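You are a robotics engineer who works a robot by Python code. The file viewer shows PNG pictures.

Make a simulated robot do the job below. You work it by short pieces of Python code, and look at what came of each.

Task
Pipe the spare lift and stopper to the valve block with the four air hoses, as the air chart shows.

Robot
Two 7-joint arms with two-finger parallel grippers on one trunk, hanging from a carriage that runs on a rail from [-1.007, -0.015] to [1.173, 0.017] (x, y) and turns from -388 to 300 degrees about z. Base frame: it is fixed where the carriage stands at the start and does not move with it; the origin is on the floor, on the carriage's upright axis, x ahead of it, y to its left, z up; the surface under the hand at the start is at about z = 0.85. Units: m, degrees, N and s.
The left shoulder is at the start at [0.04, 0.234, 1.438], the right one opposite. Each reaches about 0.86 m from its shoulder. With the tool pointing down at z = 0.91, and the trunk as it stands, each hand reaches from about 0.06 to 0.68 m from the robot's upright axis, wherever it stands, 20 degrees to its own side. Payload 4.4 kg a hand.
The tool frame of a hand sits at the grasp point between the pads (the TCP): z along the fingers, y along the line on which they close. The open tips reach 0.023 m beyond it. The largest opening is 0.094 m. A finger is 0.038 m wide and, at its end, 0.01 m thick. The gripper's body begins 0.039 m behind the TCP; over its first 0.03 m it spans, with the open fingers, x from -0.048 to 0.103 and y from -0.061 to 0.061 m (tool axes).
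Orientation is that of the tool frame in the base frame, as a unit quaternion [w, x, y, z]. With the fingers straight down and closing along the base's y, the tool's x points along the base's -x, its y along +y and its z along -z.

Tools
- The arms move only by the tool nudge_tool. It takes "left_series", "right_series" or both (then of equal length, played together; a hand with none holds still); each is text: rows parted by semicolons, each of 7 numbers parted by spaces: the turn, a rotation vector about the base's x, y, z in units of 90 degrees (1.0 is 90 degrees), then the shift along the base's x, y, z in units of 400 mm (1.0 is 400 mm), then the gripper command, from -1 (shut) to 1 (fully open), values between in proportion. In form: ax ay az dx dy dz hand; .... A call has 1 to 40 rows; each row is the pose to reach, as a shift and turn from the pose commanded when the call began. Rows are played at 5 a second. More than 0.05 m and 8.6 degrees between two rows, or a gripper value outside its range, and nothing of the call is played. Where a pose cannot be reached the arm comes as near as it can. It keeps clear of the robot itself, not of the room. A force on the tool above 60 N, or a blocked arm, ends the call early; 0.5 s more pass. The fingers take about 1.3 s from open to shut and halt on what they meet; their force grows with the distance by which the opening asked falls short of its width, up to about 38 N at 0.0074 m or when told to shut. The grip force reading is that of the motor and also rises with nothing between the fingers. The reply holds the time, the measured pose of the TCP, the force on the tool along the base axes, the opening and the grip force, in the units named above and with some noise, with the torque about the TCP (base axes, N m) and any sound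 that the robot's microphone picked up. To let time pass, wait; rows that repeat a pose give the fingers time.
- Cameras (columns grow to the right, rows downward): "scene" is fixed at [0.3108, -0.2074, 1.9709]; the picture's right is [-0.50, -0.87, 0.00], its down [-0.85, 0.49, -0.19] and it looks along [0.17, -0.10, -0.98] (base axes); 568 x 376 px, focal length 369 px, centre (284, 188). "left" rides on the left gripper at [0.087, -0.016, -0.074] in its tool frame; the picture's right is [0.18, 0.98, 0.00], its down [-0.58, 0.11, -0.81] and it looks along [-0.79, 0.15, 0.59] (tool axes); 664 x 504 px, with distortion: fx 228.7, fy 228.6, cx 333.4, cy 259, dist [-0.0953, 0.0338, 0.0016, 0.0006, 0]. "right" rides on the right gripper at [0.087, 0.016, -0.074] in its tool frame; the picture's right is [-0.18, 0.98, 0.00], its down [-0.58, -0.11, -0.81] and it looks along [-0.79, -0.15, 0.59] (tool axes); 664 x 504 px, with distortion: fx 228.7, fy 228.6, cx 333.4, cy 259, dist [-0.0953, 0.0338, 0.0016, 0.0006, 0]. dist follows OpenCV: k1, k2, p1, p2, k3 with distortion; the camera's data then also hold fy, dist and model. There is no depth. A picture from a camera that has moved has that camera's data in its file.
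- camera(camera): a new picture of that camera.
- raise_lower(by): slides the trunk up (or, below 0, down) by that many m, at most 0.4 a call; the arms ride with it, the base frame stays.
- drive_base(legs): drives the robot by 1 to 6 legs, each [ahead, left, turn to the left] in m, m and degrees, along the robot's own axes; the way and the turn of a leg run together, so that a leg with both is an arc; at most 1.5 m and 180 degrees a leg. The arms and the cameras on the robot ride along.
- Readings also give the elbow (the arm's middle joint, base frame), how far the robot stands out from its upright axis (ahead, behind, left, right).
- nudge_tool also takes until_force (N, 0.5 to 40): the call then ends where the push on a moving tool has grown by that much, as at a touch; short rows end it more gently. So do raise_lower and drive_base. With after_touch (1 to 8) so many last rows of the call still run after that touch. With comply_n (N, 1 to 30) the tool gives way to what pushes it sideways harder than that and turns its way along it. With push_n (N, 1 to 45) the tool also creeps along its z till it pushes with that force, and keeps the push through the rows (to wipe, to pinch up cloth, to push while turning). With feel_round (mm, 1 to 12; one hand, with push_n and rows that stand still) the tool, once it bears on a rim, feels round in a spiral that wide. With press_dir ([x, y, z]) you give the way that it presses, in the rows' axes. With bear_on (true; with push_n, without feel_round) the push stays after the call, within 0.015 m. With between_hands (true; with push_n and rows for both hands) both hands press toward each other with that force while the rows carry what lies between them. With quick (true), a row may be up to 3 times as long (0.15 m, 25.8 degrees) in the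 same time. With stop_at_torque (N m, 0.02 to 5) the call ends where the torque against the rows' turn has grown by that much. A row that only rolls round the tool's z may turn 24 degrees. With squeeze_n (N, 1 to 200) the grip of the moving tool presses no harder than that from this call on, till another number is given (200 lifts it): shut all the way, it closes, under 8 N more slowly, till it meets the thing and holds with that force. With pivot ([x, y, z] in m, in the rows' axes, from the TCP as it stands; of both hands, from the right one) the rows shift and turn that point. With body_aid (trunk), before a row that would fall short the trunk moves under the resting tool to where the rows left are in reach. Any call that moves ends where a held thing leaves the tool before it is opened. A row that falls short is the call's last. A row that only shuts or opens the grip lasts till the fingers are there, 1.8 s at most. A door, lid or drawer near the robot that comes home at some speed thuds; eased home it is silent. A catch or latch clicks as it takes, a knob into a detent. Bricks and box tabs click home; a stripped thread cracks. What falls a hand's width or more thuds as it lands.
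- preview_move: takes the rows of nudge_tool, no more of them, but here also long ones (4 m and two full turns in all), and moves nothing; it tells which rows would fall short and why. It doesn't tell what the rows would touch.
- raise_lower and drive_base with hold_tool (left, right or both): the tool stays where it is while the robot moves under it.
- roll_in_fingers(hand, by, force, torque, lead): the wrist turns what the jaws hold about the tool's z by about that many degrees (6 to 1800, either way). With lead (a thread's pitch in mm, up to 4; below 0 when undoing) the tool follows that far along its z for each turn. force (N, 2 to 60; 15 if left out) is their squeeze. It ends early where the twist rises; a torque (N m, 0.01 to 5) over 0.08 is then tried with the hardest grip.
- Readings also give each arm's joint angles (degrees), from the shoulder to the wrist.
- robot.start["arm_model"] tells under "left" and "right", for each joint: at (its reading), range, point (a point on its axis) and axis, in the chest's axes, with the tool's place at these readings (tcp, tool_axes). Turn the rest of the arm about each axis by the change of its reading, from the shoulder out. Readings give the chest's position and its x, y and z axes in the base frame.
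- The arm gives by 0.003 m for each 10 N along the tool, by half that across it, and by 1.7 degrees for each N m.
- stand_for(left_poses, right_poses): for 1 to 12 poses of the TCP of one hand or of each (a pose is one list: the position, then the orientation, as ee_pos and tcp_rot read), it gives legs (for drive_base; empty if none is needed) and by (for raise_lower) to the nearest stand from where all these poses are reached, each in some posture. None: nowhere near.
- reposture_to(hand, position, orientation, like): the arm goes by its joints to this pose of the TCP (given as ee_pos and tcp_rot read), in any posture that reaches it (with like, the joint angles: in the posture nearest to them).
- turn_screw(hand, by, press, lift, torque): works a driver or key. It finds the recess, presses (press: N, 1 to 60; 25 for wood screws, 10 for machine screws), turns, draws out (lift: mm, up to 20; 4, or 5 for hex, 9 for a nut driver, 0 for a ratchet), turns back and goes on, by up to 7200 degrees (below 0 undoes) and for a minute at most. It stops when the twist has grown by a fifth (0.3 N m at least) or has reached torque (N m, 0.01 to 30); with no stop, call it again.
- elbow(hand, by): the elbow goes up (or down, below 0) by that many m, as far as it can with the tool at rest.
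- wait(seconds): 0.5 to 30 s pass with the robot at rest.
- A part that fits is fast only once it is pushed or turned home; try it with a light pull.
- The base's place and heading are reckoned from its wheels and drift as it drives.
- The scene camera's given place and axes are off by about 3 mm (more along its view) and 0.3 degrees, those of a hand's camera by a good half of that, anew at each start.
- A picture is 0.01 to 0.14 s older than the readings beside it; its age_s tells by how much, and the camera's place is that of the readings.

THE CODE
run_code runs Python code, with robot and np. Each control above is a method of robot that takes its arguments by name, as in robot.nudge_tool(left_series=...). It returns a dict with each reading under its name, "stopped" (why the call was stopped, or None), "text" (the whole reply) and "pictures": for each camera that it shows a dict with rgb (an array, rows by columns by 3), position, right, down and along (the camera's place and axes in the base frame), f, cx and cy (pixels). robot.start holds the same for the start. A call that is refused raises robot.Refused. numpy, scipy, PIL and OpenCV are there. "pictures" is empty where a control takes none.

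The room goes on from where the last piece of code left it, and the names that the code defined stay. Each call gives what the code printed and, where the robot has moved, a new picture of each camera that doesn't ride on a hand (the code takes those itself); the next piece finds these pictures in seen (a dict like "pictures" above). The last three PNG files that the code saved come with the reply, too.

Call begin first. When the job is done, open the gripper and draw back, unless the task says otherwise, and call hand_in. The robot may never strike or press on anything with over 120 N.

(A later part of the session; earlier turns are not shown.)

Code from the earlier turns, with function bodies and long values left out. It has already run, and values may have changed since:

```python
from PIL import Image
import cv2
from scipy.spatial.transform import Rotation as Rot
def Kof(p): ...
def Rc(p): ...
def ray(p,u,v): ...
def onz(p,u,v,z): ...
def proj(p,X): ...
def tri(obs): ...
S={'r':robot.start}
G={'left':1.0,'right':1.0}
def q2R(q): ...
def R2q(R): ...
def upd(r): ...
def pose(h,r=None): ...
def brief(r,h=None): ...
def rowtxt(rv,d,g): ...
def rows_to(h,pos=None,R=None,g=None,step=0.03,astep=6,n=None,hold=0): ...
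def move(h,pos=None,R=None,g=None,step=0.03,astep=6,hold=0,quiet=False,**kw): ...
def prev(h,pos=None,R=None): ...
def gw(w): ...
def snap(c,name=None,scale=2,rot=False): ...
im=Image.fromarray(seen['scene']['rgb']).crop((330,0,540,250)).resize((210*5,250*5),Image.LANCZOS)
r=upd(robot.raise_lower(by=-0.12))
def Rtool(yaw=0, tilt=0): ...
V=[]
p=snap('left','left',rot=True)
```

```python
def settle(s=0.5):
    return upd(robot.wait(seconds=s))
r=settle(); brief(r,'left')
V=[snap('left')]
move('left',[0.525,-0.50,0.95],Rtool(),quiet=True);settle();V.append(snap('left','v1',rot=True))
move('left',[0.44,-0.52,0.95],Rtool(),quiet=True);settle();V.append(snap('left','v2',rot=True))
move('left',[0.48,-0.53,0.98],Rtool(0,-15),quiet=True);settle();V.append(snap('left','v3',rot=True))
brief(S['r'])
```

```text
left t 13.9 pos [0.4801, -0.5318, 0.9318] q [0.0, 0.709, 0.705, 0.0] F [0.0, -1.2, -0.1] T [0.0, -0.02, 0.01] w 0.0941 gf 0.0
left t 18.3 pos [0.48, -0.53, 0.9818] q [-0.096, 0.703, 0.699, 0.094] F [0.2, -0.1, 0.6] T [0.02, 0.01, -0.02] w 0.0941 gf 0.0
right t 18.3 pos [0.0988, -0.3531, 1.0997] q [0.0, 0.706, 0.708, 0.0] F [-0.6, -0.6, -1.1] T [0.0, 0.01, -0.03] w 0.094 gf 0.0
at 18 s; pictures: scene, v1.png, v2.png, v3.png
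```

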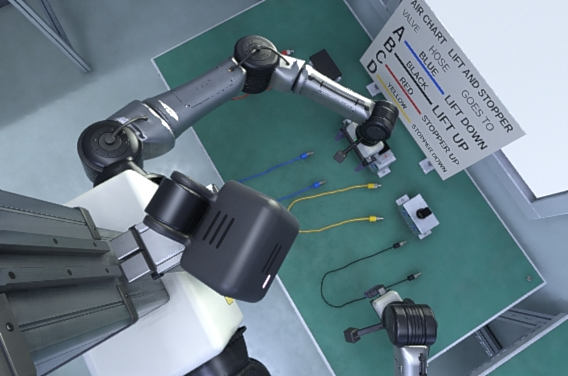

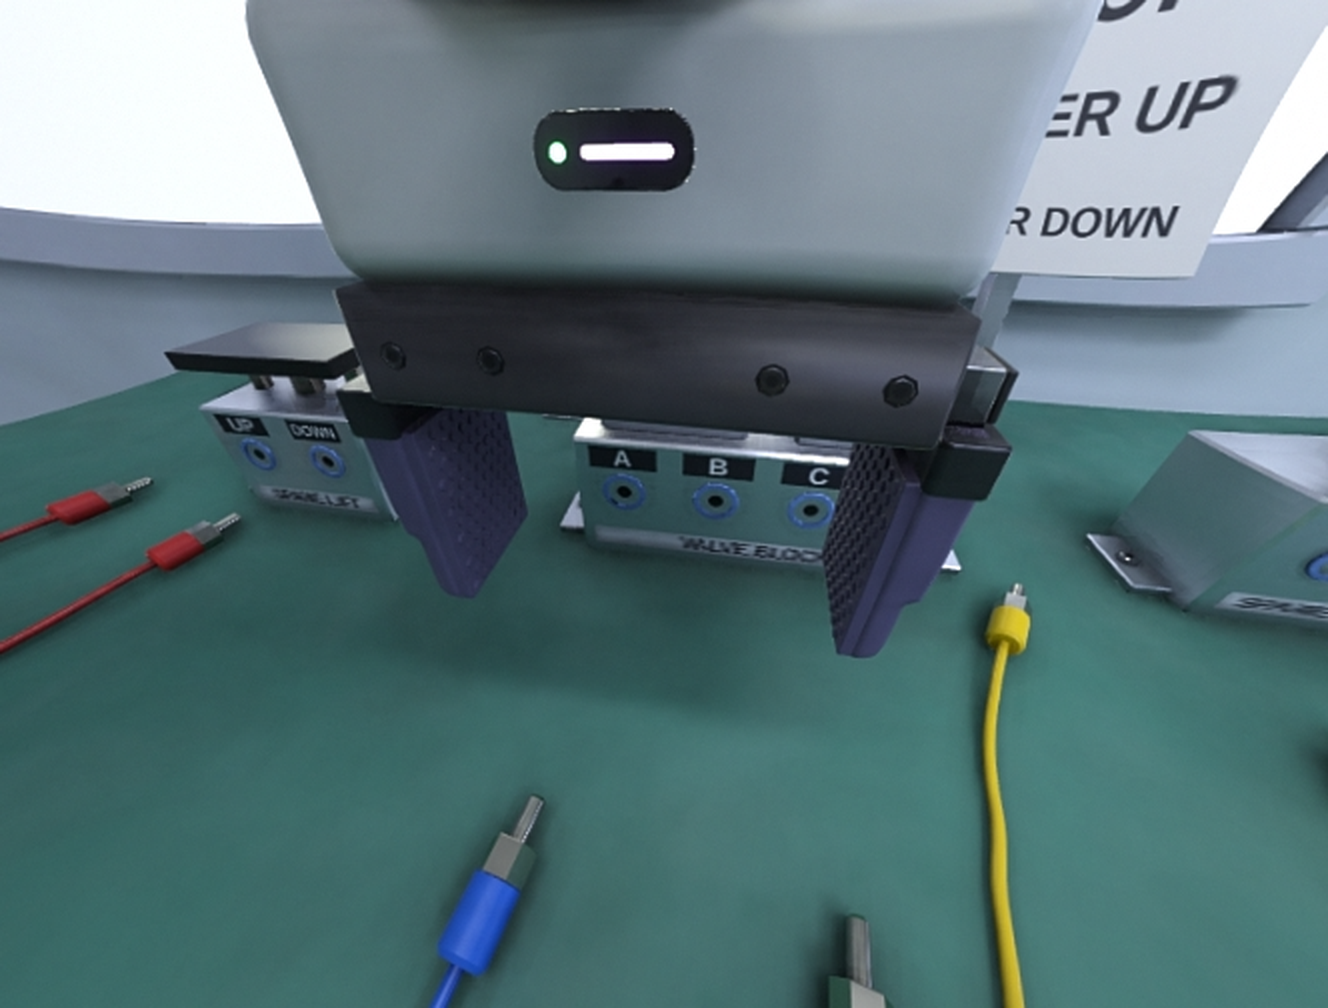

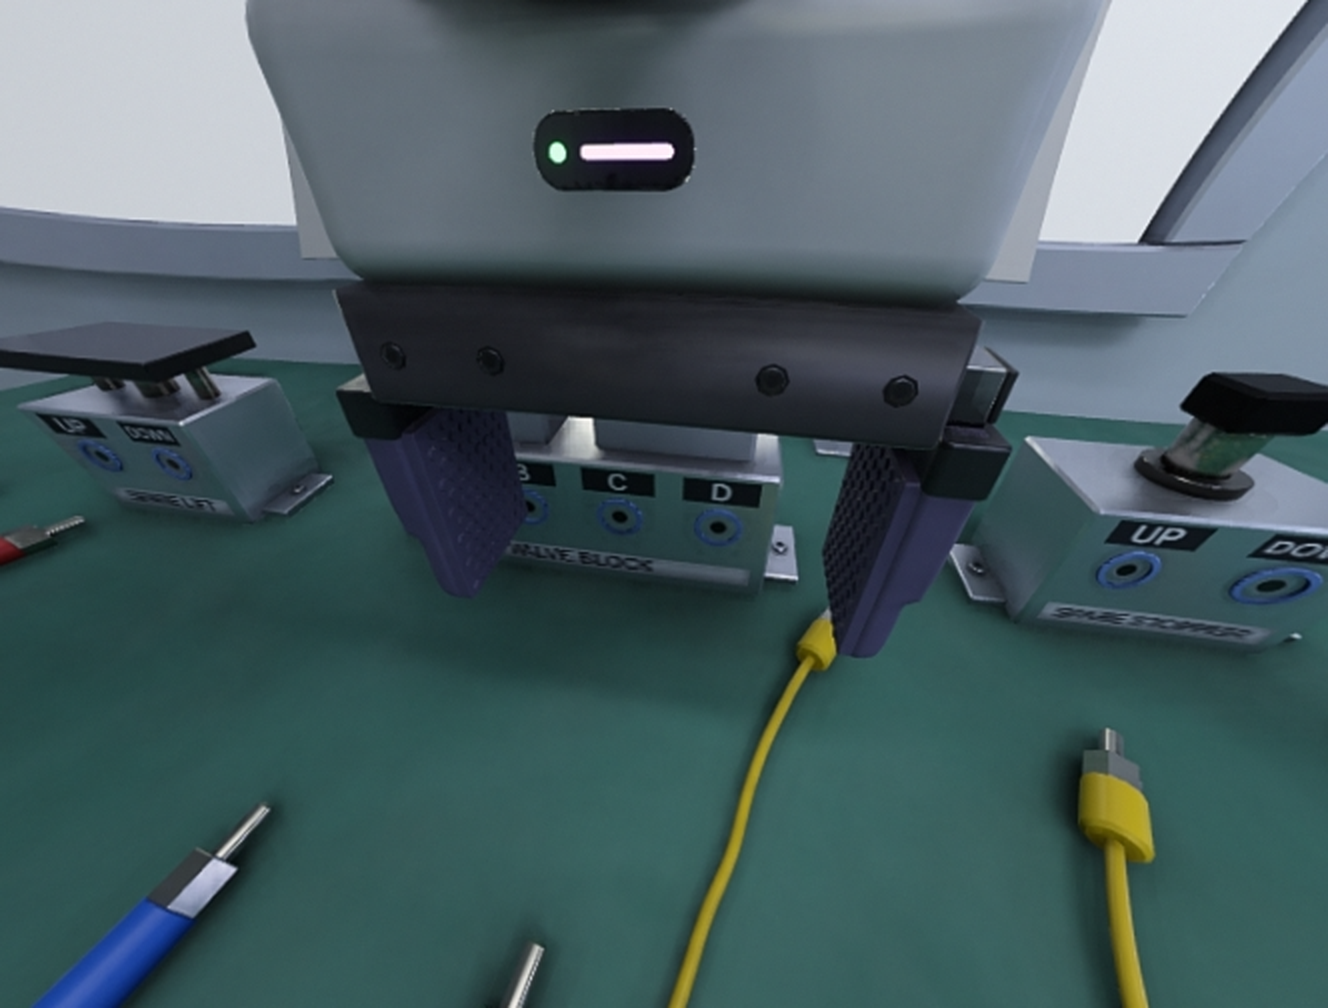

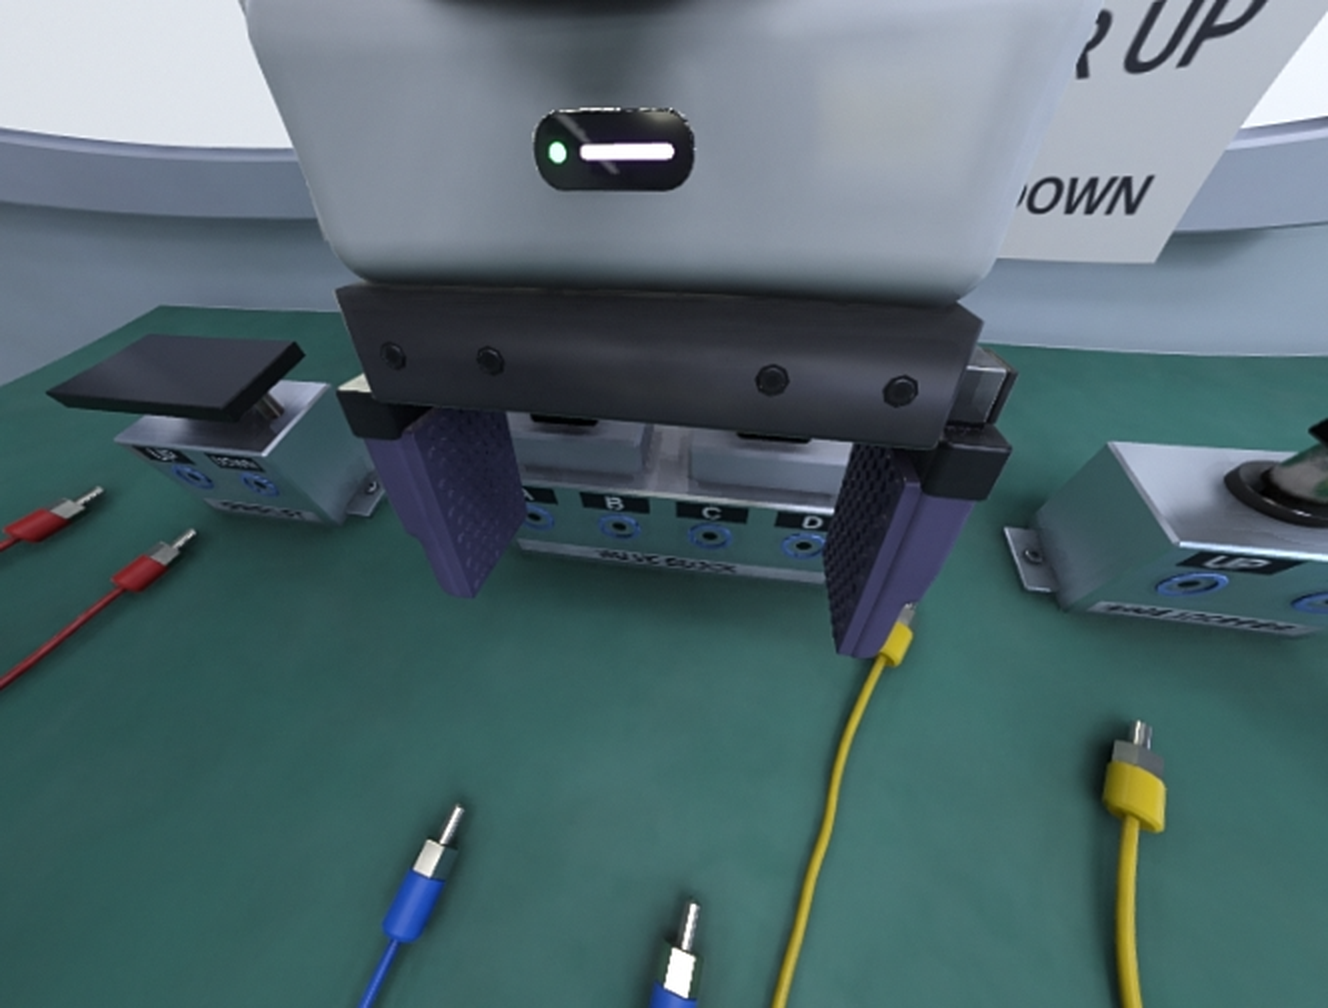

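```python
def rd(U,V_): return ((1326.5-U)/2,(1006.5-V_)/2)
def T(lst,VV=None):
    VV=VV or V
    X,e=tri([(VV[i],*rd(U,W)) for i,U,W in lst]); return X,np.round(np.array(e)*1000,1)
pts=dict(
A=[(1,624,492),(3,536,518)],
B=[(0,600,499),(1,716,501),(2,525,507),(3,620,526)],
C=[(0,708,510),(1,811,510),(2,620,517),(3,710,536)],
D=[(0,822,521),(2,718,527),(3,804,546)],
LU=[(0,104,446),(1,259,454),(2,101,456),(3,191,476)],
LD=[(0,185,454),(1,328,461),(2,173,464),(3,259,484)],
SU=[(0,1322,571),(2,1128,570),(3,1192,584)],
lift_tr=[(0,195,410),(2,180,417),(3,278,451)],
lift_tl=[(0,9,391),(1,200,406),(2,19,406),(3,114,439)],
lift_br=[(0,274,519),(2,250,520),(3,333,527)],
plate_tr=[(0,157,336),(2,143,352),(3,220,405)],
plate_tl=[(1,164,352),(3,47,393)],
st_tl=[(0,1300,498),(2,1098,511),(3,1178,543)],
st_bl=[(0,1143,624),(1,1187,610),(2,1008,620),(3,1063,610)],
bl_tip=[(0,322,868),(1,537,799),(2,266,806),(3,459,807)],
bl_hex=[(0,268,938),(1,519,841),(2,220,858),(3,441,845)],
bl_back=[(1,460,962),(3,398,935)],
)
for k,v in pts.items(): print(k,*T(v))
```

```text
A [ 0.5556 -0.5802  0.8963] [1.5 1.5]
B [ 0.513  -0.581   0.8965] [0.8 1.1 1.  0.7]
C [ 0.4701 -0.5825  0.8959] [0.5 1.2 0.5 0.7]
D [ 0.4273 -0.5811  0.8979] [0.3 0.2 0.3]
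LU [ 0.7697 -0.5771  0.8961] [0.1 0.8 0.7 0.2]
LD [ 0.7219 -0.5778  0.8963] [0.2 0.9 0.7 0.3]
SU [ 0.2635 -0.5844  0.8974] [0.2 0.2 0.1]
lift_tr [ 0.6874 -0.5765  0.9262] [3.4 2.1 4.2]
lift_tl [ 0.7918 -0.5776  0.923 ] [0.9 1.6 0.6 0.4]
lift_br [ 0.6961 -0.5788  0.8586] [1.8 0.5 2.2]
plate_tr [ 0.6905 -0.5794  0.9561] [1.9 2.2 0.5]
plate_tl [ 0.7901 -0.578   0.9534] [1. 1.]
st_tl [ 0.2894 -0.5839  0.9247] [0.7 0.6 0.5]
st_bl [ 0.2931 -0.5826  0.8626] [0.6 0.2 1.2 0.9]
bl_tip [ 0.5567 -0.4599  0.8605] [1.  1.3 0.4 0.7]
bl_hex [ 0.5574 -0.447   0.862 ] [0.7 1.4 0.3 0.9]
bl_back [ 0.5607 -0.4205  0.8639] [0.8 0.8]
at 18 s; pictures: none, as the robot has not moved
```

```python
def rect(p,O,ex,ey,hx,hy,res=0.0002,interp=cv2.INTER_CUBIC):
    xs=np.arange(-hx,hx+1e-9,res);ys=np.arange(-hy,hy+1e-9,res)
    X,Y=np.meshgrid(xs,ys)
    W=np.array(O)[None]+X.reshape(-1,1)*np.array(ex)[None]+Y.reshape(-1,1)*np.array(ey)[None]
    uv=projf(p,W).reshape(len(ys),len(xs),2).astype(np.float32)
    return cv2.remap(p['rgb'],uv[...,0],uv[...,1],interp)
def projf(p,W):
    K,d=Kof(p); c=(np.atleast_2d(W)-np.array(p['position']))@Rc(p)
    x=c[:,0]/c[:,2];y=c[:,1]/c[:,2];r2=x*x+y*y
    f=1+d[0]*r2+d[1]*r2*r2+d[4]*r2**3
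    xd=x*f+2*d[2]*x*y+d[3]*(r2+2*x*x);yd=y*f+d[2]*(r2+2*y*y)+2*d[3]*x*y
    return np.stack([K[0,0]*xd+K[0,2],K[1,1]*yd+K[1,2]],1)
ims=[rect(p,[0.49,-0.581,0.896],[-1,0,0],[0,0,-1],0.10,0.025,0.00016) for p in V]
Image.fromarray(np.vstack(ims)).save('r.png')
# gripper body in tool frame
p=V[3];t,R=pose('left')
print('cam in tool',R.T@(p['position']-t)); print(R.T@Rc(p))
for nm,(U,W) in dict(barbot=(640,420),bartop=(640,290),tipL=(470,597),tipLfar=(525,515),tipR=(840,655),tipRfar=(823,550)).items():
    o,w=ray(p,*rd(U,W));o=R.T@(o-t);w=R.T@w
    print(nm,'z=-.039',o+w*(-0.039-o[2])/w[2],'y=+-.047',o+w*(np.sign(w[1])*0.047-o[1])/w[1])
```

```text
cam in tool [ 0.0855 -0.0153 -0.0727]
[[ 0.1832 -0.5804 -0.7934]
 [ 0.9831  0.1095  0.1469]
 [ 0.0017 -0.8069  0.5906]]
barbot z=-.039 [ 0.0228 -0.0005 -0.039 ] y=+-.047 [-0.1786  0.047   0.0694]
bartop z=-.039 [-0.064   0.0189 -0.039 ] y=+-.047 [-0.1868  0.047  -0.0113]
tipL z=-.039 [ 0.0608  0.0077 -0.039 ] y=+-.047 [0.0188 0.047  0.0186]
tipLfar z=-.039 [ 0.0482  0.0076 -0.039 ] y=+-.047 [-0.0161  0.047   0.0192]
tipR z=-.039 [ 0.0609 -0.0263 -0.039 ] y=+-.047 [ 0.015 -0.047  0.024]
tipRfar z=-.039 [ 0.0479 -0.0261 -0.039 ] y=+-.047 [-0.025  -0.047   0.0264]
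at 18 s; pictures: r.png
```

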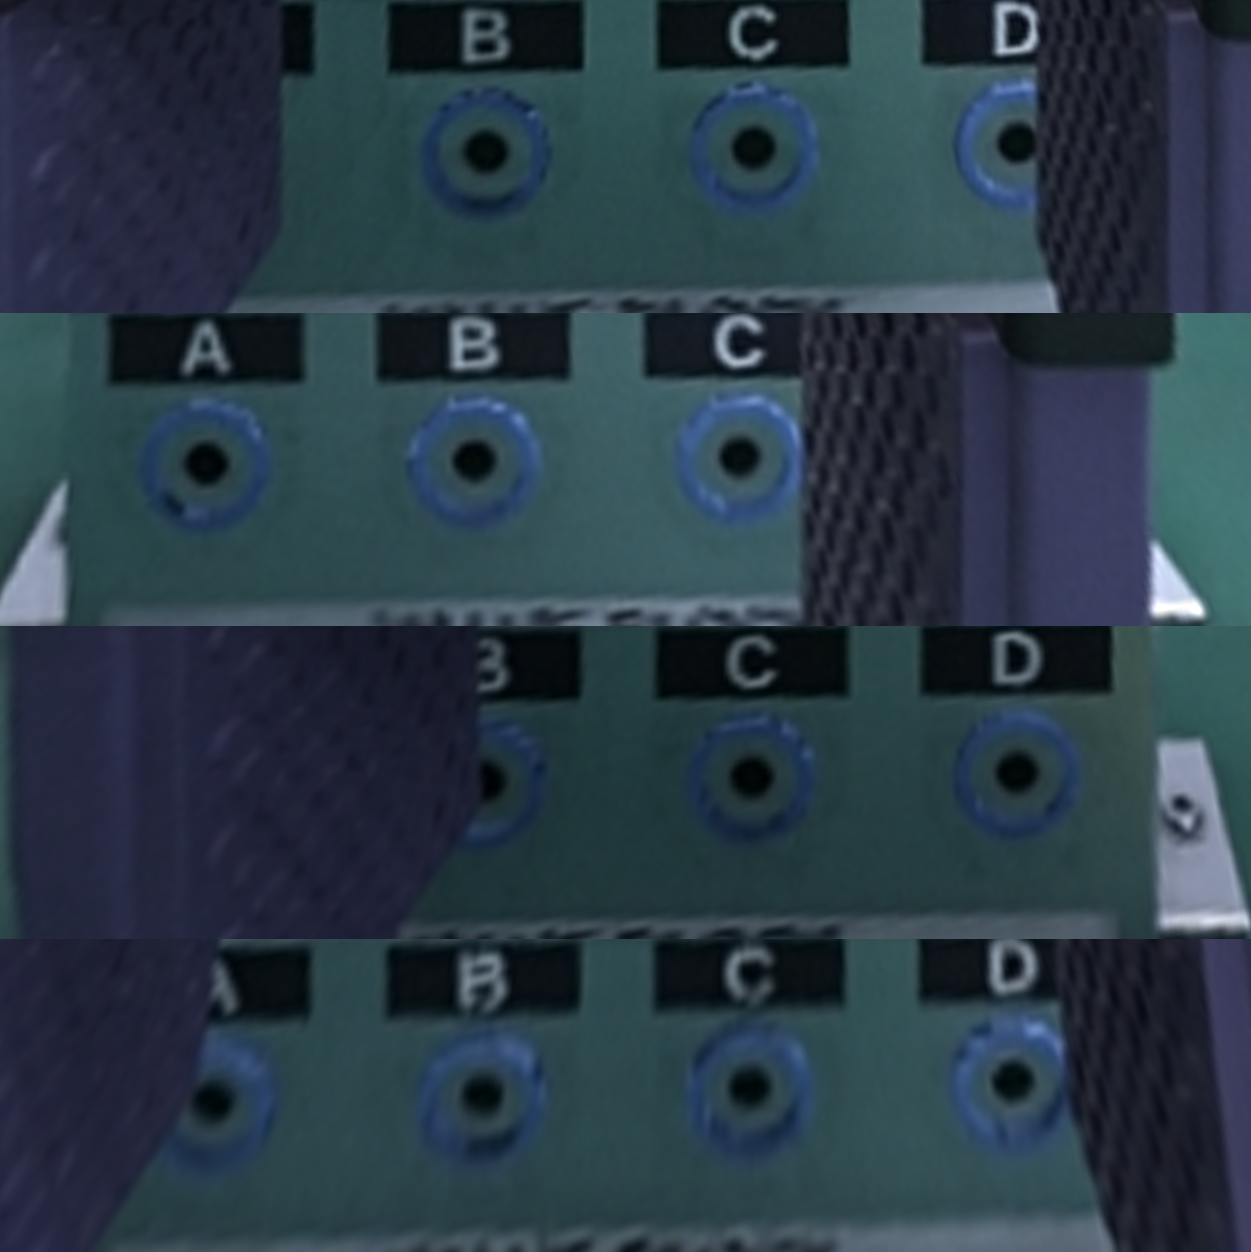

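```python
for i in range(5):
    r=robot.camera(camera='left');p=r['pictures']['left']
    if i==0: print(r.keys(), r['text'])
    r2=settle()
    print(p['position'],p['along'],r2['left_ee_pos'],r2['left_tcp_rot'],r2['left_joint angles'],r2['chest position'])
```

```text
dict_keys(['stopped', 'text', 'taken', 'pictures']) taken
[ 0.4654 -0.4669  1.0747] [ 0.141  -0.6083 -0.781 ] [0.4799, -0.53, 0.9819] [-0.095, 0.703, 0.699, 0.093] [68.2, 20.1, -84.6, 76.6, 83.4, -91.6, 55.6] [0.398, 0.0053, 1.3179]
[ 0.4653 -0.4669  1.0748] [ 0.1409 -0.6086 -0.7808] [0.4799, -0.53, 0.9819] [-0.095, 0.703, 0.699, 0.093] [68.2, 20.1, -84.6, 76.6, 83.4, -91.6, 55.6] [0.398, 0.0053, 1.3179]
[ 0.4653 -0.4669  1.0748] [ 0.1409 -0.6086 -0.7808] [0.4799, -0.5301, 0.9819] [-0.095, 0.703, 0.699, 0.093] [68.2, 20.1, -84.6, 76.6, 83.4, -91.6, 55.6] [0.398, 0.0054, 1.3179]
[ 0.4653 -0.4669  1.0748] [ 0.141  -0.6086 -0.7808] [0.48, -0.53, 0.9819] [-0.095, 0.703, 0.699, 0.093] [68.2, 20.1, -84.6, 76.6, 83.4, -91.6, 55.6] [0.398, 0.0054, 1.3179]
[ 0.4653 -0.4669  1.0748] [ 0.141  -0.6086 -0.7808] [0.48, -0.5301, 0.9819] [-0.095, 0.703, 0.699, 0.093] [68.2, 20.1, -84.6, 76.6, 83.4, -91.6, 55.6] [0.398, 0.0053, 1.3179]
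at 21 s; pictures: scene
```

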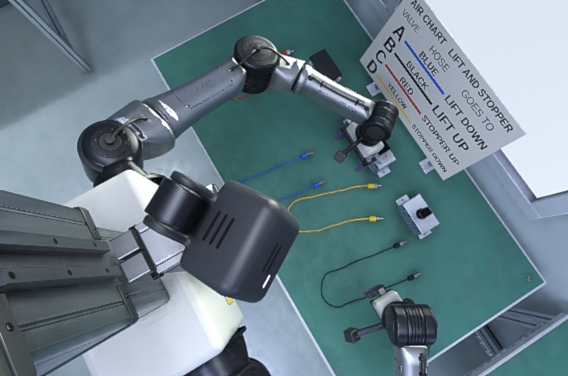

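```python
def shot(h,name=None):
    r=settle(); p=snap(h,name,rot=True); p=dict(p); p['tcp'],p['R']=pose(h,r); p['hand']=h; p['j']=r[h+'_joint angles']; return p
CL=[]
for pos,yaw,tilt in [([0.49,-0.52,0.96],0,0),([0.53,-0.52,0.94],-25,0),([0.55,-0.52,0.96],-40,-5),([0.48,-0.49,0.93],0,12),([0.44,-0.52,0.94],25,0),([0.42,-0.53,0.96],40,-10),([0.46,-0.53,0.92],0,0),([0.52,-0.53,0.92],0,0),([0.62,-0.52,0.96],0,0),([0.72,-0.51,0.94],20,0),([0.745,-0.52,0.93],0,0),([0.78,-0.51,0.94],-25,0)]:
    r=move('left',pos,Rtool(yaw,tilt),quiet=True)
    p=shot('left');CL.append(p)
    print(pos,'ret',r['left_ee_pos'],'settled',p['tcp'],'cam',p['R'].T@(p['position']-p['tcp']),(p['R'].T@Rc(p))[:,2])
im=np.vstack([np.hstack([p['rgb'][::-1,::-1] for p in CL[i*3:i*3+3]]) for i in range(4)])
Image.fromarray(im).save('m.png')
```

```text
[0.49, -0.52, 0.96] ret [0.4904, -0.5188, 0.9587] settled [ 0.4905 -0.519   0.9588] cam [ 0.086  -0.0153 -0.0751] [-0.7937  0.1493  0.5898]
[0.53, -0.52, 0.94] ret [0.5317, -0.521, 0.9397] settled [ 0.5314 -0.5211  0.9398] cam [ 0.085  -0.0162 -0.0748] [-0.7917  0.1477  0.5928]
[0.55, -0.52, 0.96] ret [0.5501, -0.5198, 0.9604] settled [ 0.5499 -0.5199  0.9603] cam [ 0.0845 -0.0164 -0.077 ] [-0.7926  0.148   0.5915]
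[0.48, -0.49, 0.93] ret [0.4794, -0.49, 0.9307] settled [ 0.4796 -0.4901  0.9307] cam [ 0.0842 -0.0167 -0.0748] [-0.7927  0.1498  0.5909]
[0.44, -0.52, 0.94] ret [0.4395, -0.5191, 0.9394] settled [ 0.4391 -0.5186  0.9393] cam [ 0.0849 -0.0165 -0.0755] [-0.7917  0.1485  0.5926]
[0.42, -0.53, 0.96] ret [0.4193, -0.5322, 0.9605] settled [ 0.4191 -0.5322  0.9604] cam [ 0.0853 -0.0162 -0.074 ] [-0.7909  0.1479  0.5938]
[0.46, -0.53, 0.92] ret [0.4631, -0.5287, 0.9204] settled [ 0.4628 -0.5289  0.9206] cam [ 0.0858 -0.0165 -0.0748] [-0.7927  0.1471  0.5916]
[0.52, -0.53, 0.92] ret [0.5183, -0.5311, 0.919] settled [ 0.5181 -0.5311  0.9189] cam [ 0.0858 -0.017  -0.0754] [-0.7934  0.1488  0.5902]
[0.62, -0.52, 0.96] ret [0.6211, -0.5192, 0.962] settled [ 0.6213 -0.5191  0.9617] cam [ 0.084  -0.0171 -0.0738] [-0.7924  0.1505  0.5911]
[0.72, -0.51, 0.94] ret [0.7187, -0.5081, 0.9388] settled [ 0.7189 -0.508   0.9387] cam [ 0.0847 -0.0173 -0.0746] [-0.7935  0.1489  0.59  ]
[0.745, -0.52, 0.93] ret [0.7454, -0.5212, 0.9294] settled [ 0.7463 -0.521   0.9292] cam [ 0.0851 -0.0169 -0.0759] [-0.7935  0.1471  0.5906]
[0.78, -0.51, 0.94] ret [0.7786, -0.5101, 0.94] settled [ 0.7786 -0.5108  0.9406] cam [ 0.0858 -0.016  -0.0753] [-0.7911  0.1486  0.5934]
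at 43 s; pictures: scene
```

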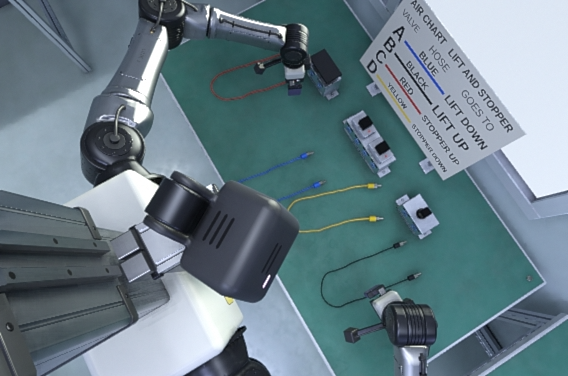

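```python
from scipy import ndimage as ndi
from scipy.optimize import least_squares
PORT=dict(A=[0.5566,-0.581,0.896],B=[0.5135,-0.581,0.896],C=[0.4702,-0.582,0.896],D=[0.4273,-0.582,0.896],LU=[0.7697,-0.577,0.896],LD=[0.7219,-0.578,0.896],SU=[0.2635,-0.584,0.896],SD=[0.216,-0.584,0.896])
PORT={k:np.array(v) for k,v in PORT.items()}
def dethole(p,X,ret=False):
    uv=projf(p,X)[0]
    c=(X-p['position'])@Rc(p)
    if c[2]<0.05 or not(12<uv[0]<652 and 12<uv[1]<492): return None
    res=0.0002;H=0.016
    im=rect(p,X,[-1,0,0],[0,0,-1],H,H,res).astype(np.float32)
    g=im.mean(2); n=g.shape[0]
    yy,xx=np.mgrid[-55:56,-55:56];rr=np.hypot(xx,yy)*res
    k1=(rr<0.0028)*1.0;k2=((rr>0.004)&(rr<0.0065))*1.0;k3=((rr>0.0075)&(rr<0.0098))*1.0
    f=lambda a,k:cv2.filter2D(a,-1,(k/k.sum()).astype(np.float32))
    a=f(g,k1);b=f(g,k2);bl=f(im[...,2]-im[...,0],k3)
    sc=(b-a)/(b+5); m=30;c0=n//2
    sub=sc[c0-m:c0+m+1,c0-m:c0+m+1];iy,ix=np.unravel_index(sub.argmax(),sub.shape);iy+=c0-m;ix+=c0-m
    if sc[iy,ix]<0.45 or bl[iy,ix]<30: return None
    Y,Xg=np.mgrid[:n,:n];cx,cy=float(ix),float(iy)
    for _ in range(5):
        r_=np.hypot(Xg-cx,Y-cy)*res
        ring=g[(r_>0.0045)&(r_<0.006)];bg=np.median(ring);dk=np.median(g[r_<0.0015])
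        w=np.clip(((bg*0.8+dk*0.2)-g)/((bg-dk)*0.6),0,1)*(r_<0.0048)
        cx=(w*Xg).sum()/w.sum();cy=(w*Y).sum()/w.sum()
    dia=2*np.sqrt(w.sum()/np.pi)*res
    if np.percentile(ring,3)<0.55*bg: return None
    W=X+np.array([-1,0,0])*(cx*res-H)+np.array([0,0,-1])*(cy*res-H)
    return projf(p,W)[0],W,dia
OBS=[]
for i,p in enumerate(CL):
    s=''
    for k,X in PORT.items():
        d=dethole(p,X)
        if d: OBS.append((i,k,d[0])); s+=f' {k}{np.round((d[1]-X)[[0,2]]*1000,1)}d{d[2]*1000:.1f}'
    print(i,s)
CAM0={'left':(np.array([0.087,-0.016,-0.074]),np.mean([p['R'].T@Rc(p) for p in CL],0))}
U,_,Vt=np.linalg.svd(CAM0['left'][1]);CAM0['left']=(CAM0['left'][0],U@Vt)
def camfrom(p,mode,x):
    q=dict(p)
    if mode=='tcp':
        t0,R0=CAM0[p['hand']]; pos=p['tcp']+p['R']@(t0+x[:3]); R=p['R']@Rot.from_rotvec(x[3:6]).as_matrix()@R0
    else:
        pos=p['position']+p['R']@x[:3]; R=p['R']@Rot.from_rotvec(x[3:6]).as_matrix()@p['R'].T@Rc(p)
    q['position']=pos;q['right'],q['down'],q['along']=R.T
    if len(x)>6: q['f']=p['f']*(1+x[6]);q['fy']=p['fy']*(1+x[6]);q['cx']=p['cx']+x[7];q['cy']=p['cy']+x[8]
    return q
def BA(CL,OBS,mode,nx=6):
    keys=sorted({k for _,k,_ in OBS if sum(o[1]==k for o in OBS)>1})
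    def res(v):
        cams=[camfrom(p,mode,v[:nx]) for p in CL];Xs=dict(zip(keys,v[nx:].reshape(-1,3)))
        r=[projf(cams[i],Xs[k])[0]-uv for i,k,uv in OBS if k in Xs]
        return np.concatenate(r+[v[:3]/0.003*0.5,v[3:6]/0.005*0.5]+([[v[6]/0.01*0.5,v[7]/1*0.5,v[8]/1*0.5]] if nx>6 else []))
    s=least_squares(res,np.concatenate([np.zeros(nx)]+[PORT[k] for k in keys]),x_scale='jac')
    print(mode,'rms px',np.sqrt(np.mean(s.fun[:-nx]**2)),'x',s.x[:3]*1000,np.degrees(s.x[3:6]),s.x[6:nx])
    for k,X in zip(keys,s.x[nx:].reshape(-1,3)): print('  ',k,X)
    return s.x[:nx],dict(zip(keys,s.x[nx:].reshape(-1,3)))
for mode in ['tcp','cam']:
    for nx in [6,9]: BA(CL,OBS,mode,nx)
```

```text
0  A[1.  0.1]d6.6 B[0.8 0.8]d6.6 C[1.2 0.6]d6.6 LU[2.  0.2]d6.5 LD[ 2.8 -0.1]d6.3 SU[2.  2.2]d6.3
1  A[0.4 0.3]d6.8 B[1.1 0.8]d6.5 C[1.9 0.6]d6.5 LD[-0.1  0.3]d6.7 SU[5.8 1.9]d5.8
2  A[0.  3.4]d6.5 B[1.  4.1]d6.2 C[1.9 3.8]d6.2 D[3.3 4.4]d6.2 LD[-1.2  3.9]d6.6
3  A[-0.3  0.4]d6.8 B[-0.1  0.7]d6.6 C[0.4 0.6]d6.5 D[0.8 0.9]d6.5 LU[-1.1  0.3]d6.6 LD[0.1 0.3]d6.9 SU[1.5 1.5]d6.2
4  A[ 0.  -1.3]d6.6 B[-0.9 -0.4]d6.9 C[-0.4 -0.6]d6.9 D[-0.8  0.2]d6.7
5  B[-3.3  0.1]d6.4 C[-2.3 -0.1]d6.2 D[-2.5  1.2]d6.3
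6  B[-0.5 -0.3]d6.9 C[ 0.  -0.5]d6.8 D[ 0.2 -0.1]d6.7 LU[-0.9 -0.5]d6.5 LD[ 0.5 -0.6]d6.7 SU[0.8 0.4]d6.3
7  A[-0.7  0. ]d7.0 B[-0.5  0.5]d6.9 C[0.1 0.2]d6.5 LU[-1.7  0.7]d6.5 LD[-0.4  0.5]d6.6
8  C[5.3 1.9]d6.2 D[7.  2.5]d6.4 LU[0.6 1.7]d6.5
9  A[ 6.2 -0.3]d6.5 LU[4.6 0.1]d7.0 LD[ 5.8 -0.1]d6.6
10  A[7.3 0.3]d6.4 LU[5.3 0.5]d6.9 LD[6.5 0.4]d6.6
11  LU[5.5 0.3]d6.6 LD[6.6 0.2]d6.6
tcp rms px 0.5555536220867295 x [ 1.5542 -2.5833 -1.8539] [-0.0775 -0.0703 -0.098 ] []
   A [ 0.5571 -0.5826  0.8928]
   B [ 0.5128 -0.5826  0.8938]
   C [ 0.4687 -0.5835  0.8938]
   D [ 0.4248 -0.5846  0.8937]
   LD [ 0.7266 -0.5778  0.8944]
   LU [ 0.7742 -0.5766  0.8948]
   SU [ 0.2549 -0.5877  0.8934]
tcp rms px 0.550299318033582 x [ 1.4013 -2.722  -1.5197] [-0.0951 -0.1668 -0.0806] [-0.0008 -0.1544  0.6907]
   A [ 0.557  -0.5825  0.8923]
   B [ 0.5127 -0.5825  0.8932]
   C [ 0.4686 -0.5835  0.8932]
   D [ 0.4247 -0.5845  0.8931]
   LD [ 0.7265 -0.5777  0.894 ]
   LU [ 0.7741 -0.5765  0.8943]
   SU [ 0.2551 -0.5874  0.893 ]
cam rms px 0.6398028840295283 x [ 3.1657 -1.5295 -4.0594] [0.1907 0.002  0.3071] []
   A [ 0.5557 -0.5821  0.8969]
   B [ 0.5116 -0.5828  0.8968]
   C [ 0.4676 -0.5835  0.8968]
   D [ 0.4237 -0.5844  0.8969]
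   LD [ 0.7255 -0.5795  0.8969]
   LU [ 0.7733 -0.5788  0.8967]
   SU [ 0.2551 -0.5851  0.8978]
cam rms px 0.6335389675627228 x [ 3.3066 -2.0507 -4.4592] [ 0.2002 -0.04    0.3364] [ 0.0023 -0.5904  0.1985]
   A [ 0.5555 -0.5821  0.8972]
   B [ 0.5115 -0.5828  0.8969]
   C [ 0.4675 -0.5836  0.897 ]
   D [ 0.4236 -0.5845  0.897 ]
   LD [ 0.7254 -0.5797  0.8969]
   LU [ 0.7733 -0.579   0.8967]
   SU [ 0.2545 -0.5855  0.8977]
at 43 s; pictures: none, as the robot has not moved
```

```python
XL,PL=BA(CL,OBS,'tcp',6)
move('left',[0.60,-0.45,0.98],Rtool(0,0),quiet=True)
move('left',[0.50,-0.40,0.97],Rtool(0,0),g=gw(0.014),hold=4)
prev('right',[0.33,-0.385,1.04],Rtool(90,10))
```

```text
tcp rms px 0.5555536220867295 x [ 1.5542 -2.5833 -1.8539] [-0.0775 -0.0703 -0.098 ] []
   A [ 0.5571 -0.5826  0.8928]
   B [ 0.5128 -0.5826  0.8938]
   C [ 0.4687 -0.5835  0.8938]
   D [ 0.4248 -0.5846  0.8937]
   LD [ 0.7266 -0.5778  0.8944]
   LU [ 0.7742 -0.5766  0.8948]
   SU [ 0.2549 -0.5877  0.8934]
left t 46.3 pos [0.5002, -0.4003, 0.9706] q [-0.004, 0.707, 0.707, -0.001] F [0.5, 0.0, -0.4] T [0.01, 0.01, -0.01] w 0.0138 gf 0.1
left joints allow a turn about the tool's z of: [270.0, -110.0]
every row is in reach
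at 46 s; pictures: scene
```

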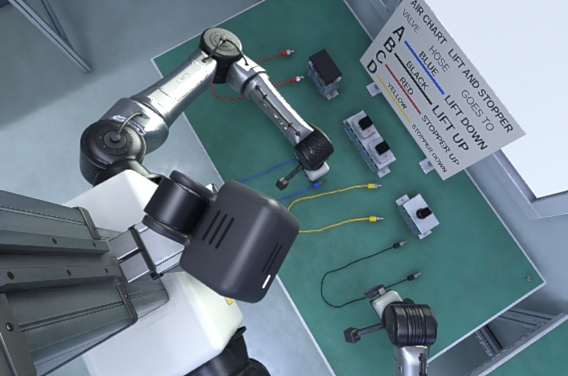

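```python
move('right',[0.33,-0.385,1.04],Rtool(90,10))
move('right',[0.36,-0.385,1.0],Rtool(90,35))
pr=shot('right','right')
pl=shot('left','left')
t,R=pose('left')
im=rect(pr,t+R@np.array([0.03,0,-0.04]),R[:,0],R[:,2],0.1,0.08,0.0002)
for v in range(-100,101,10):
    cv2.line(im,(int((v/1000+0.07)/0.0002),0),(int((v/1000+0.07)/0.0002),800),(255,0,0) if v==0 else (255,255,0),1) if v%20==0 else None
    cv2.line(im,(0,int((v/1000+0.12)/0.0002)),(1000,int((v/1000+0.12)/0.0002)),(255,0,0) if v==0 else (255,255,0),1) if v%20==0 else None
Image.fromarray(im).save('r.png')
```

```text
right t 50.0 pos [0.3303, -0.3833, 1.0406] q [0.088, 0.002, 0.996, 0.001] F [-0.4, 0.0, -0.8] T [-0.01, 0.01, -0.02] w 0.094 gf 0.0
right joints allow a turn about the tool's z of: [190.0, -170.0]
right t 51.5 pos [0.3594, -0.3854, 0.9997] q [0.298, -0.001, 0.955, -0.003] F [-0.1, -0.2, -0.8] T [0.0, 0.02, 0.0] w 0.094 gf 0.0
right joints allow a turn about the tool's z of: [230.0, -160.0]
at 52 s; pictures: scene, right.png, left.png, r.png
```

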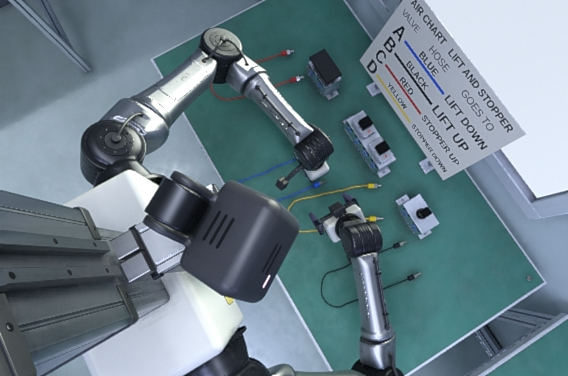

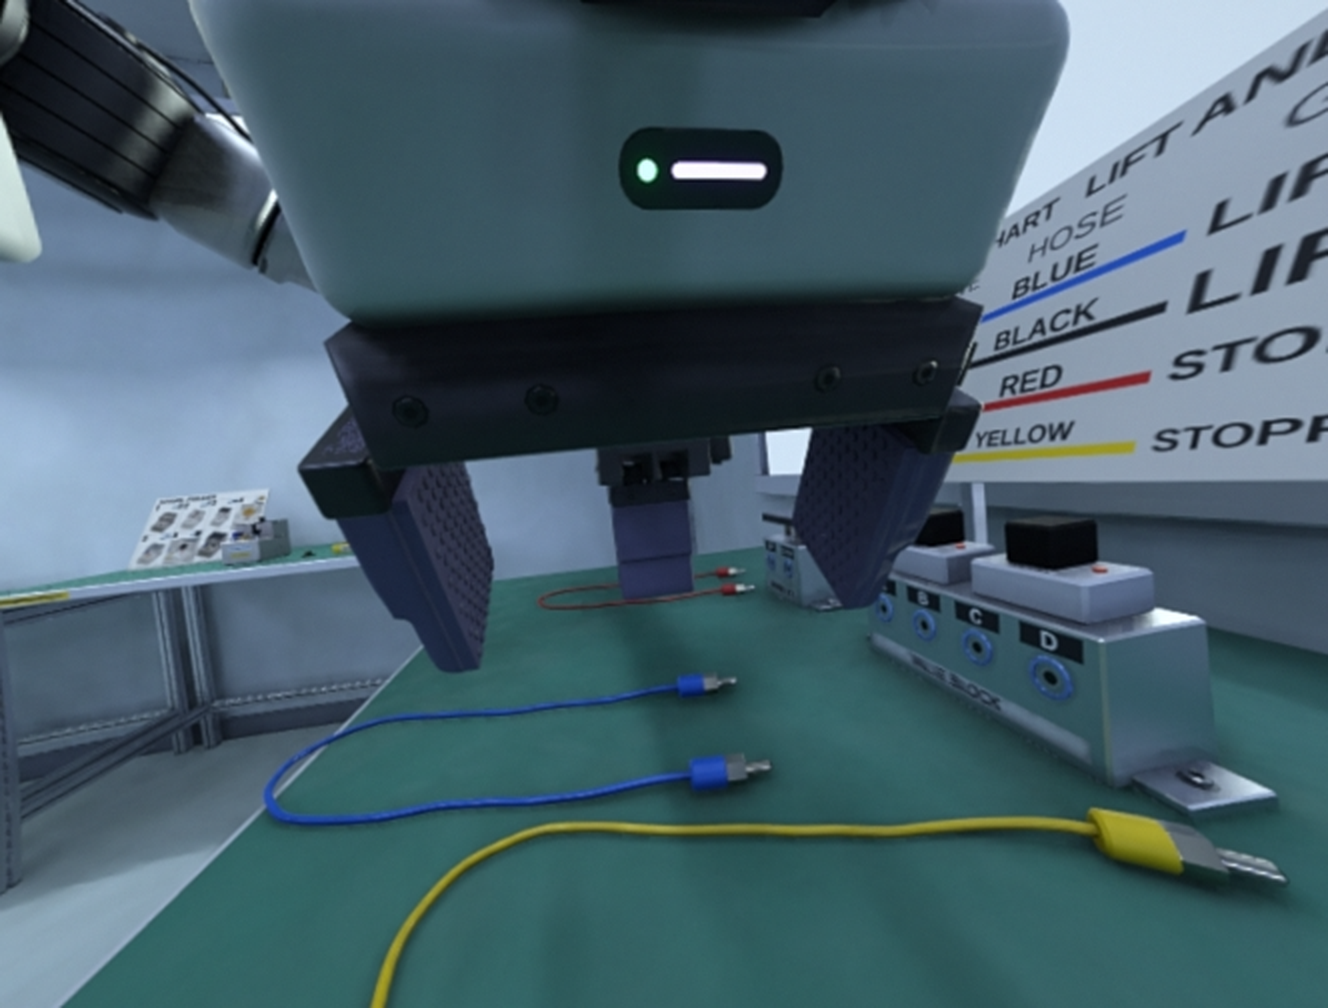

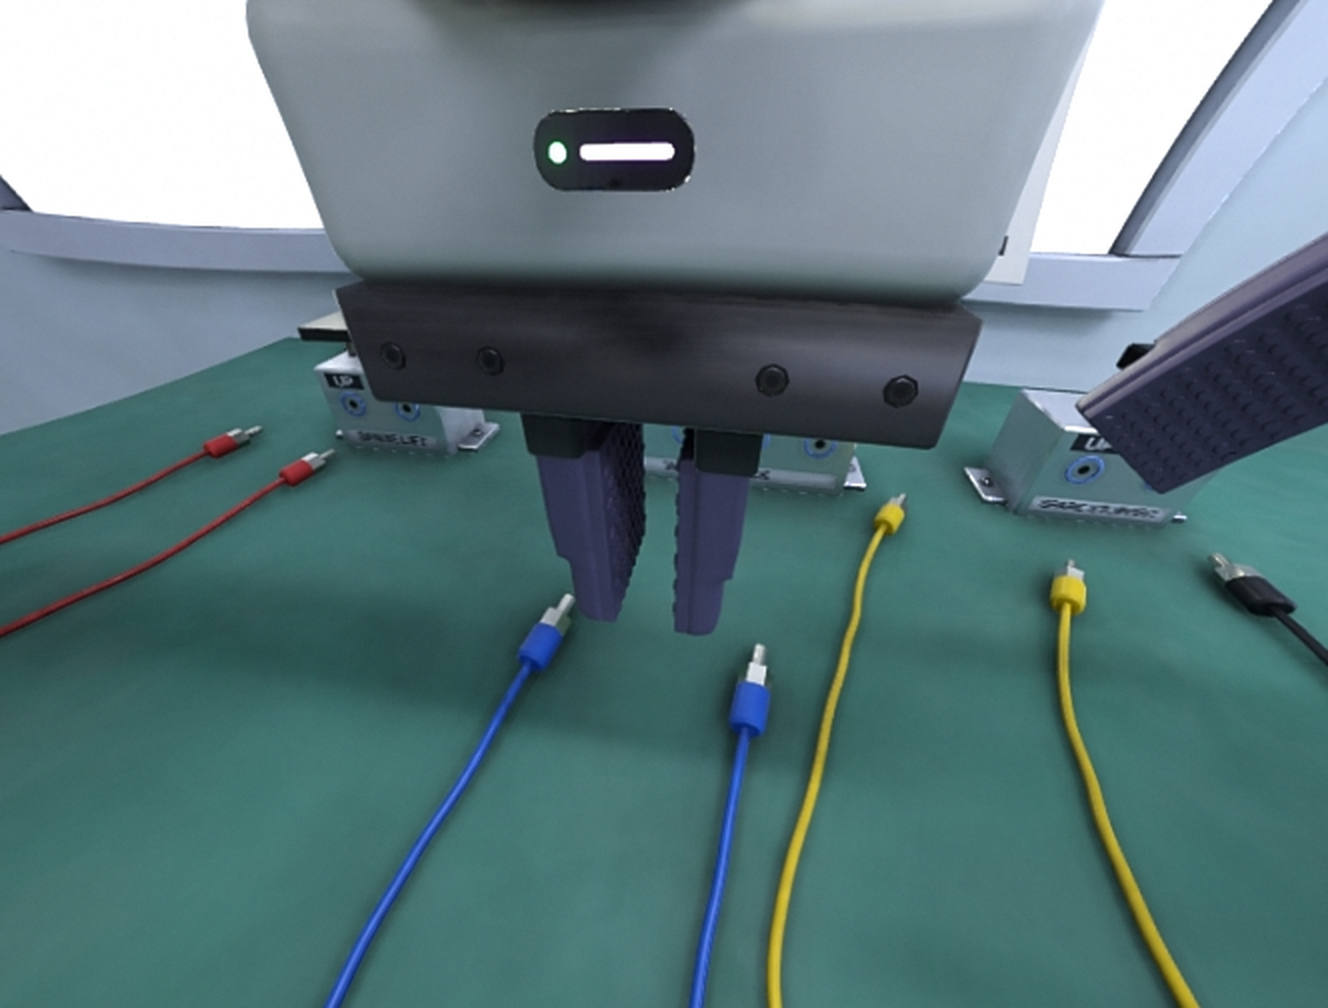

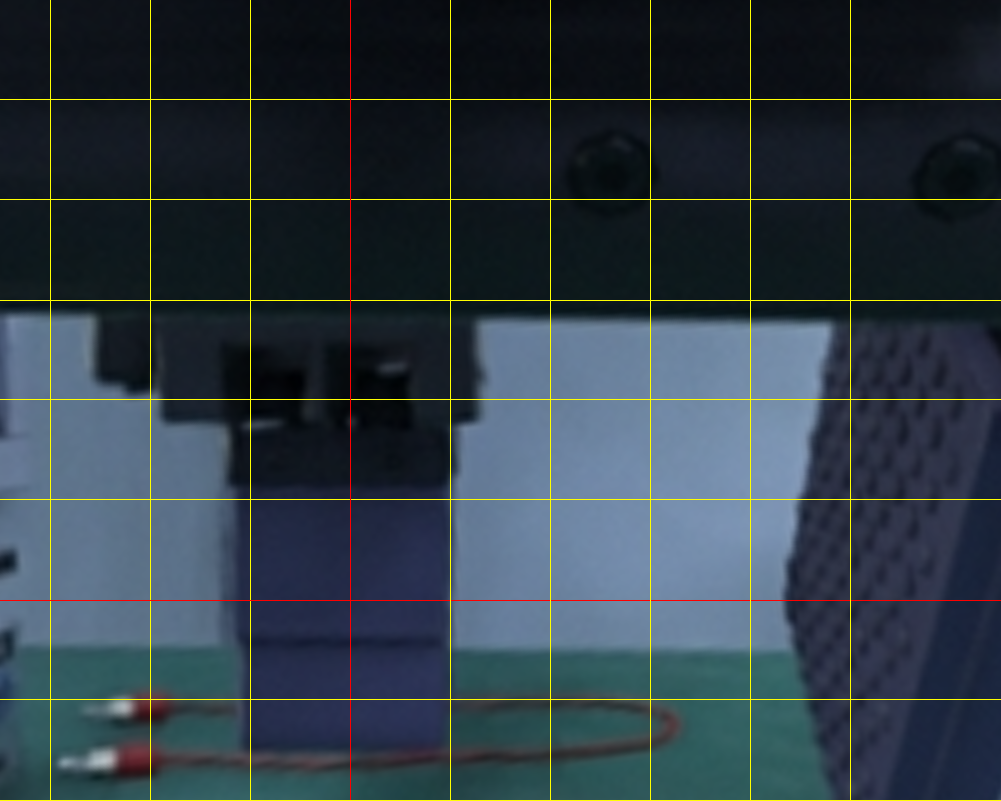

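```python
def cl(p): return camfrom(p,'tcp',XL)
move('left',[0.52,-0.40,0.96],Rtool(-90,0),quiet=True)
pr2=shot('right')
t,R=pose('left')
def grid(im,hx,hy,res,ox=0,oy=0,st=0.01):
    im=im.copy()
    for v in np.arange(-1,1,st):
        v=round(v,4)
        x=int(round((v-ox+hx)/res));y=int(round((v-oy+hy)/res))
        c=(255,0,0) if abs(v)<1e-6 else (255,255,0)
        ov=im.copy()
        if 0<=x<im.shape[1]: cv2.line(ov,(x,0),(x,im.shape[0]),c,1)
        if 0<=y<im.shape[0]: cv2.line(ov,(0,y),(im.shape[1],y),c,1)
        im=cv2.addWeighted(im,0.55,ov,0.45,0)
    return im
im=rect(pr2,t+R@np.array([-0.045,0,-0.02]),R[:,1],R[:,2],0.09,0.06,0.0002)
im=(255*(im/255.)**0.55).astype(np.uint8)
Image.fromarray(grid(im,0.09,0.06,0.0002,0,-0.02)).save('r.png')
move('left',[0.55,-0.45,0.96],Rtool(0,0),g=1,quiet=True)
move('right',[0.20,-0.40,1.02],Rtool(0,0),quiet=True)
move('left',[0.545,-0.46,0.92],Rtool(0,-10),quiet=True)
p=shot('left','left')
im=rect(cl(p),[0.558,-0.435,0.86],[-1,0,0],[0,1,0],0.04,0.045,0.0001)
Image.fromarray(grid(im,0.04,0.045,0.0001,0,0,0.005)).save('r2.png')
```

```text
at 65 s; pictures: scene, r.png, left.png, r2.png
```

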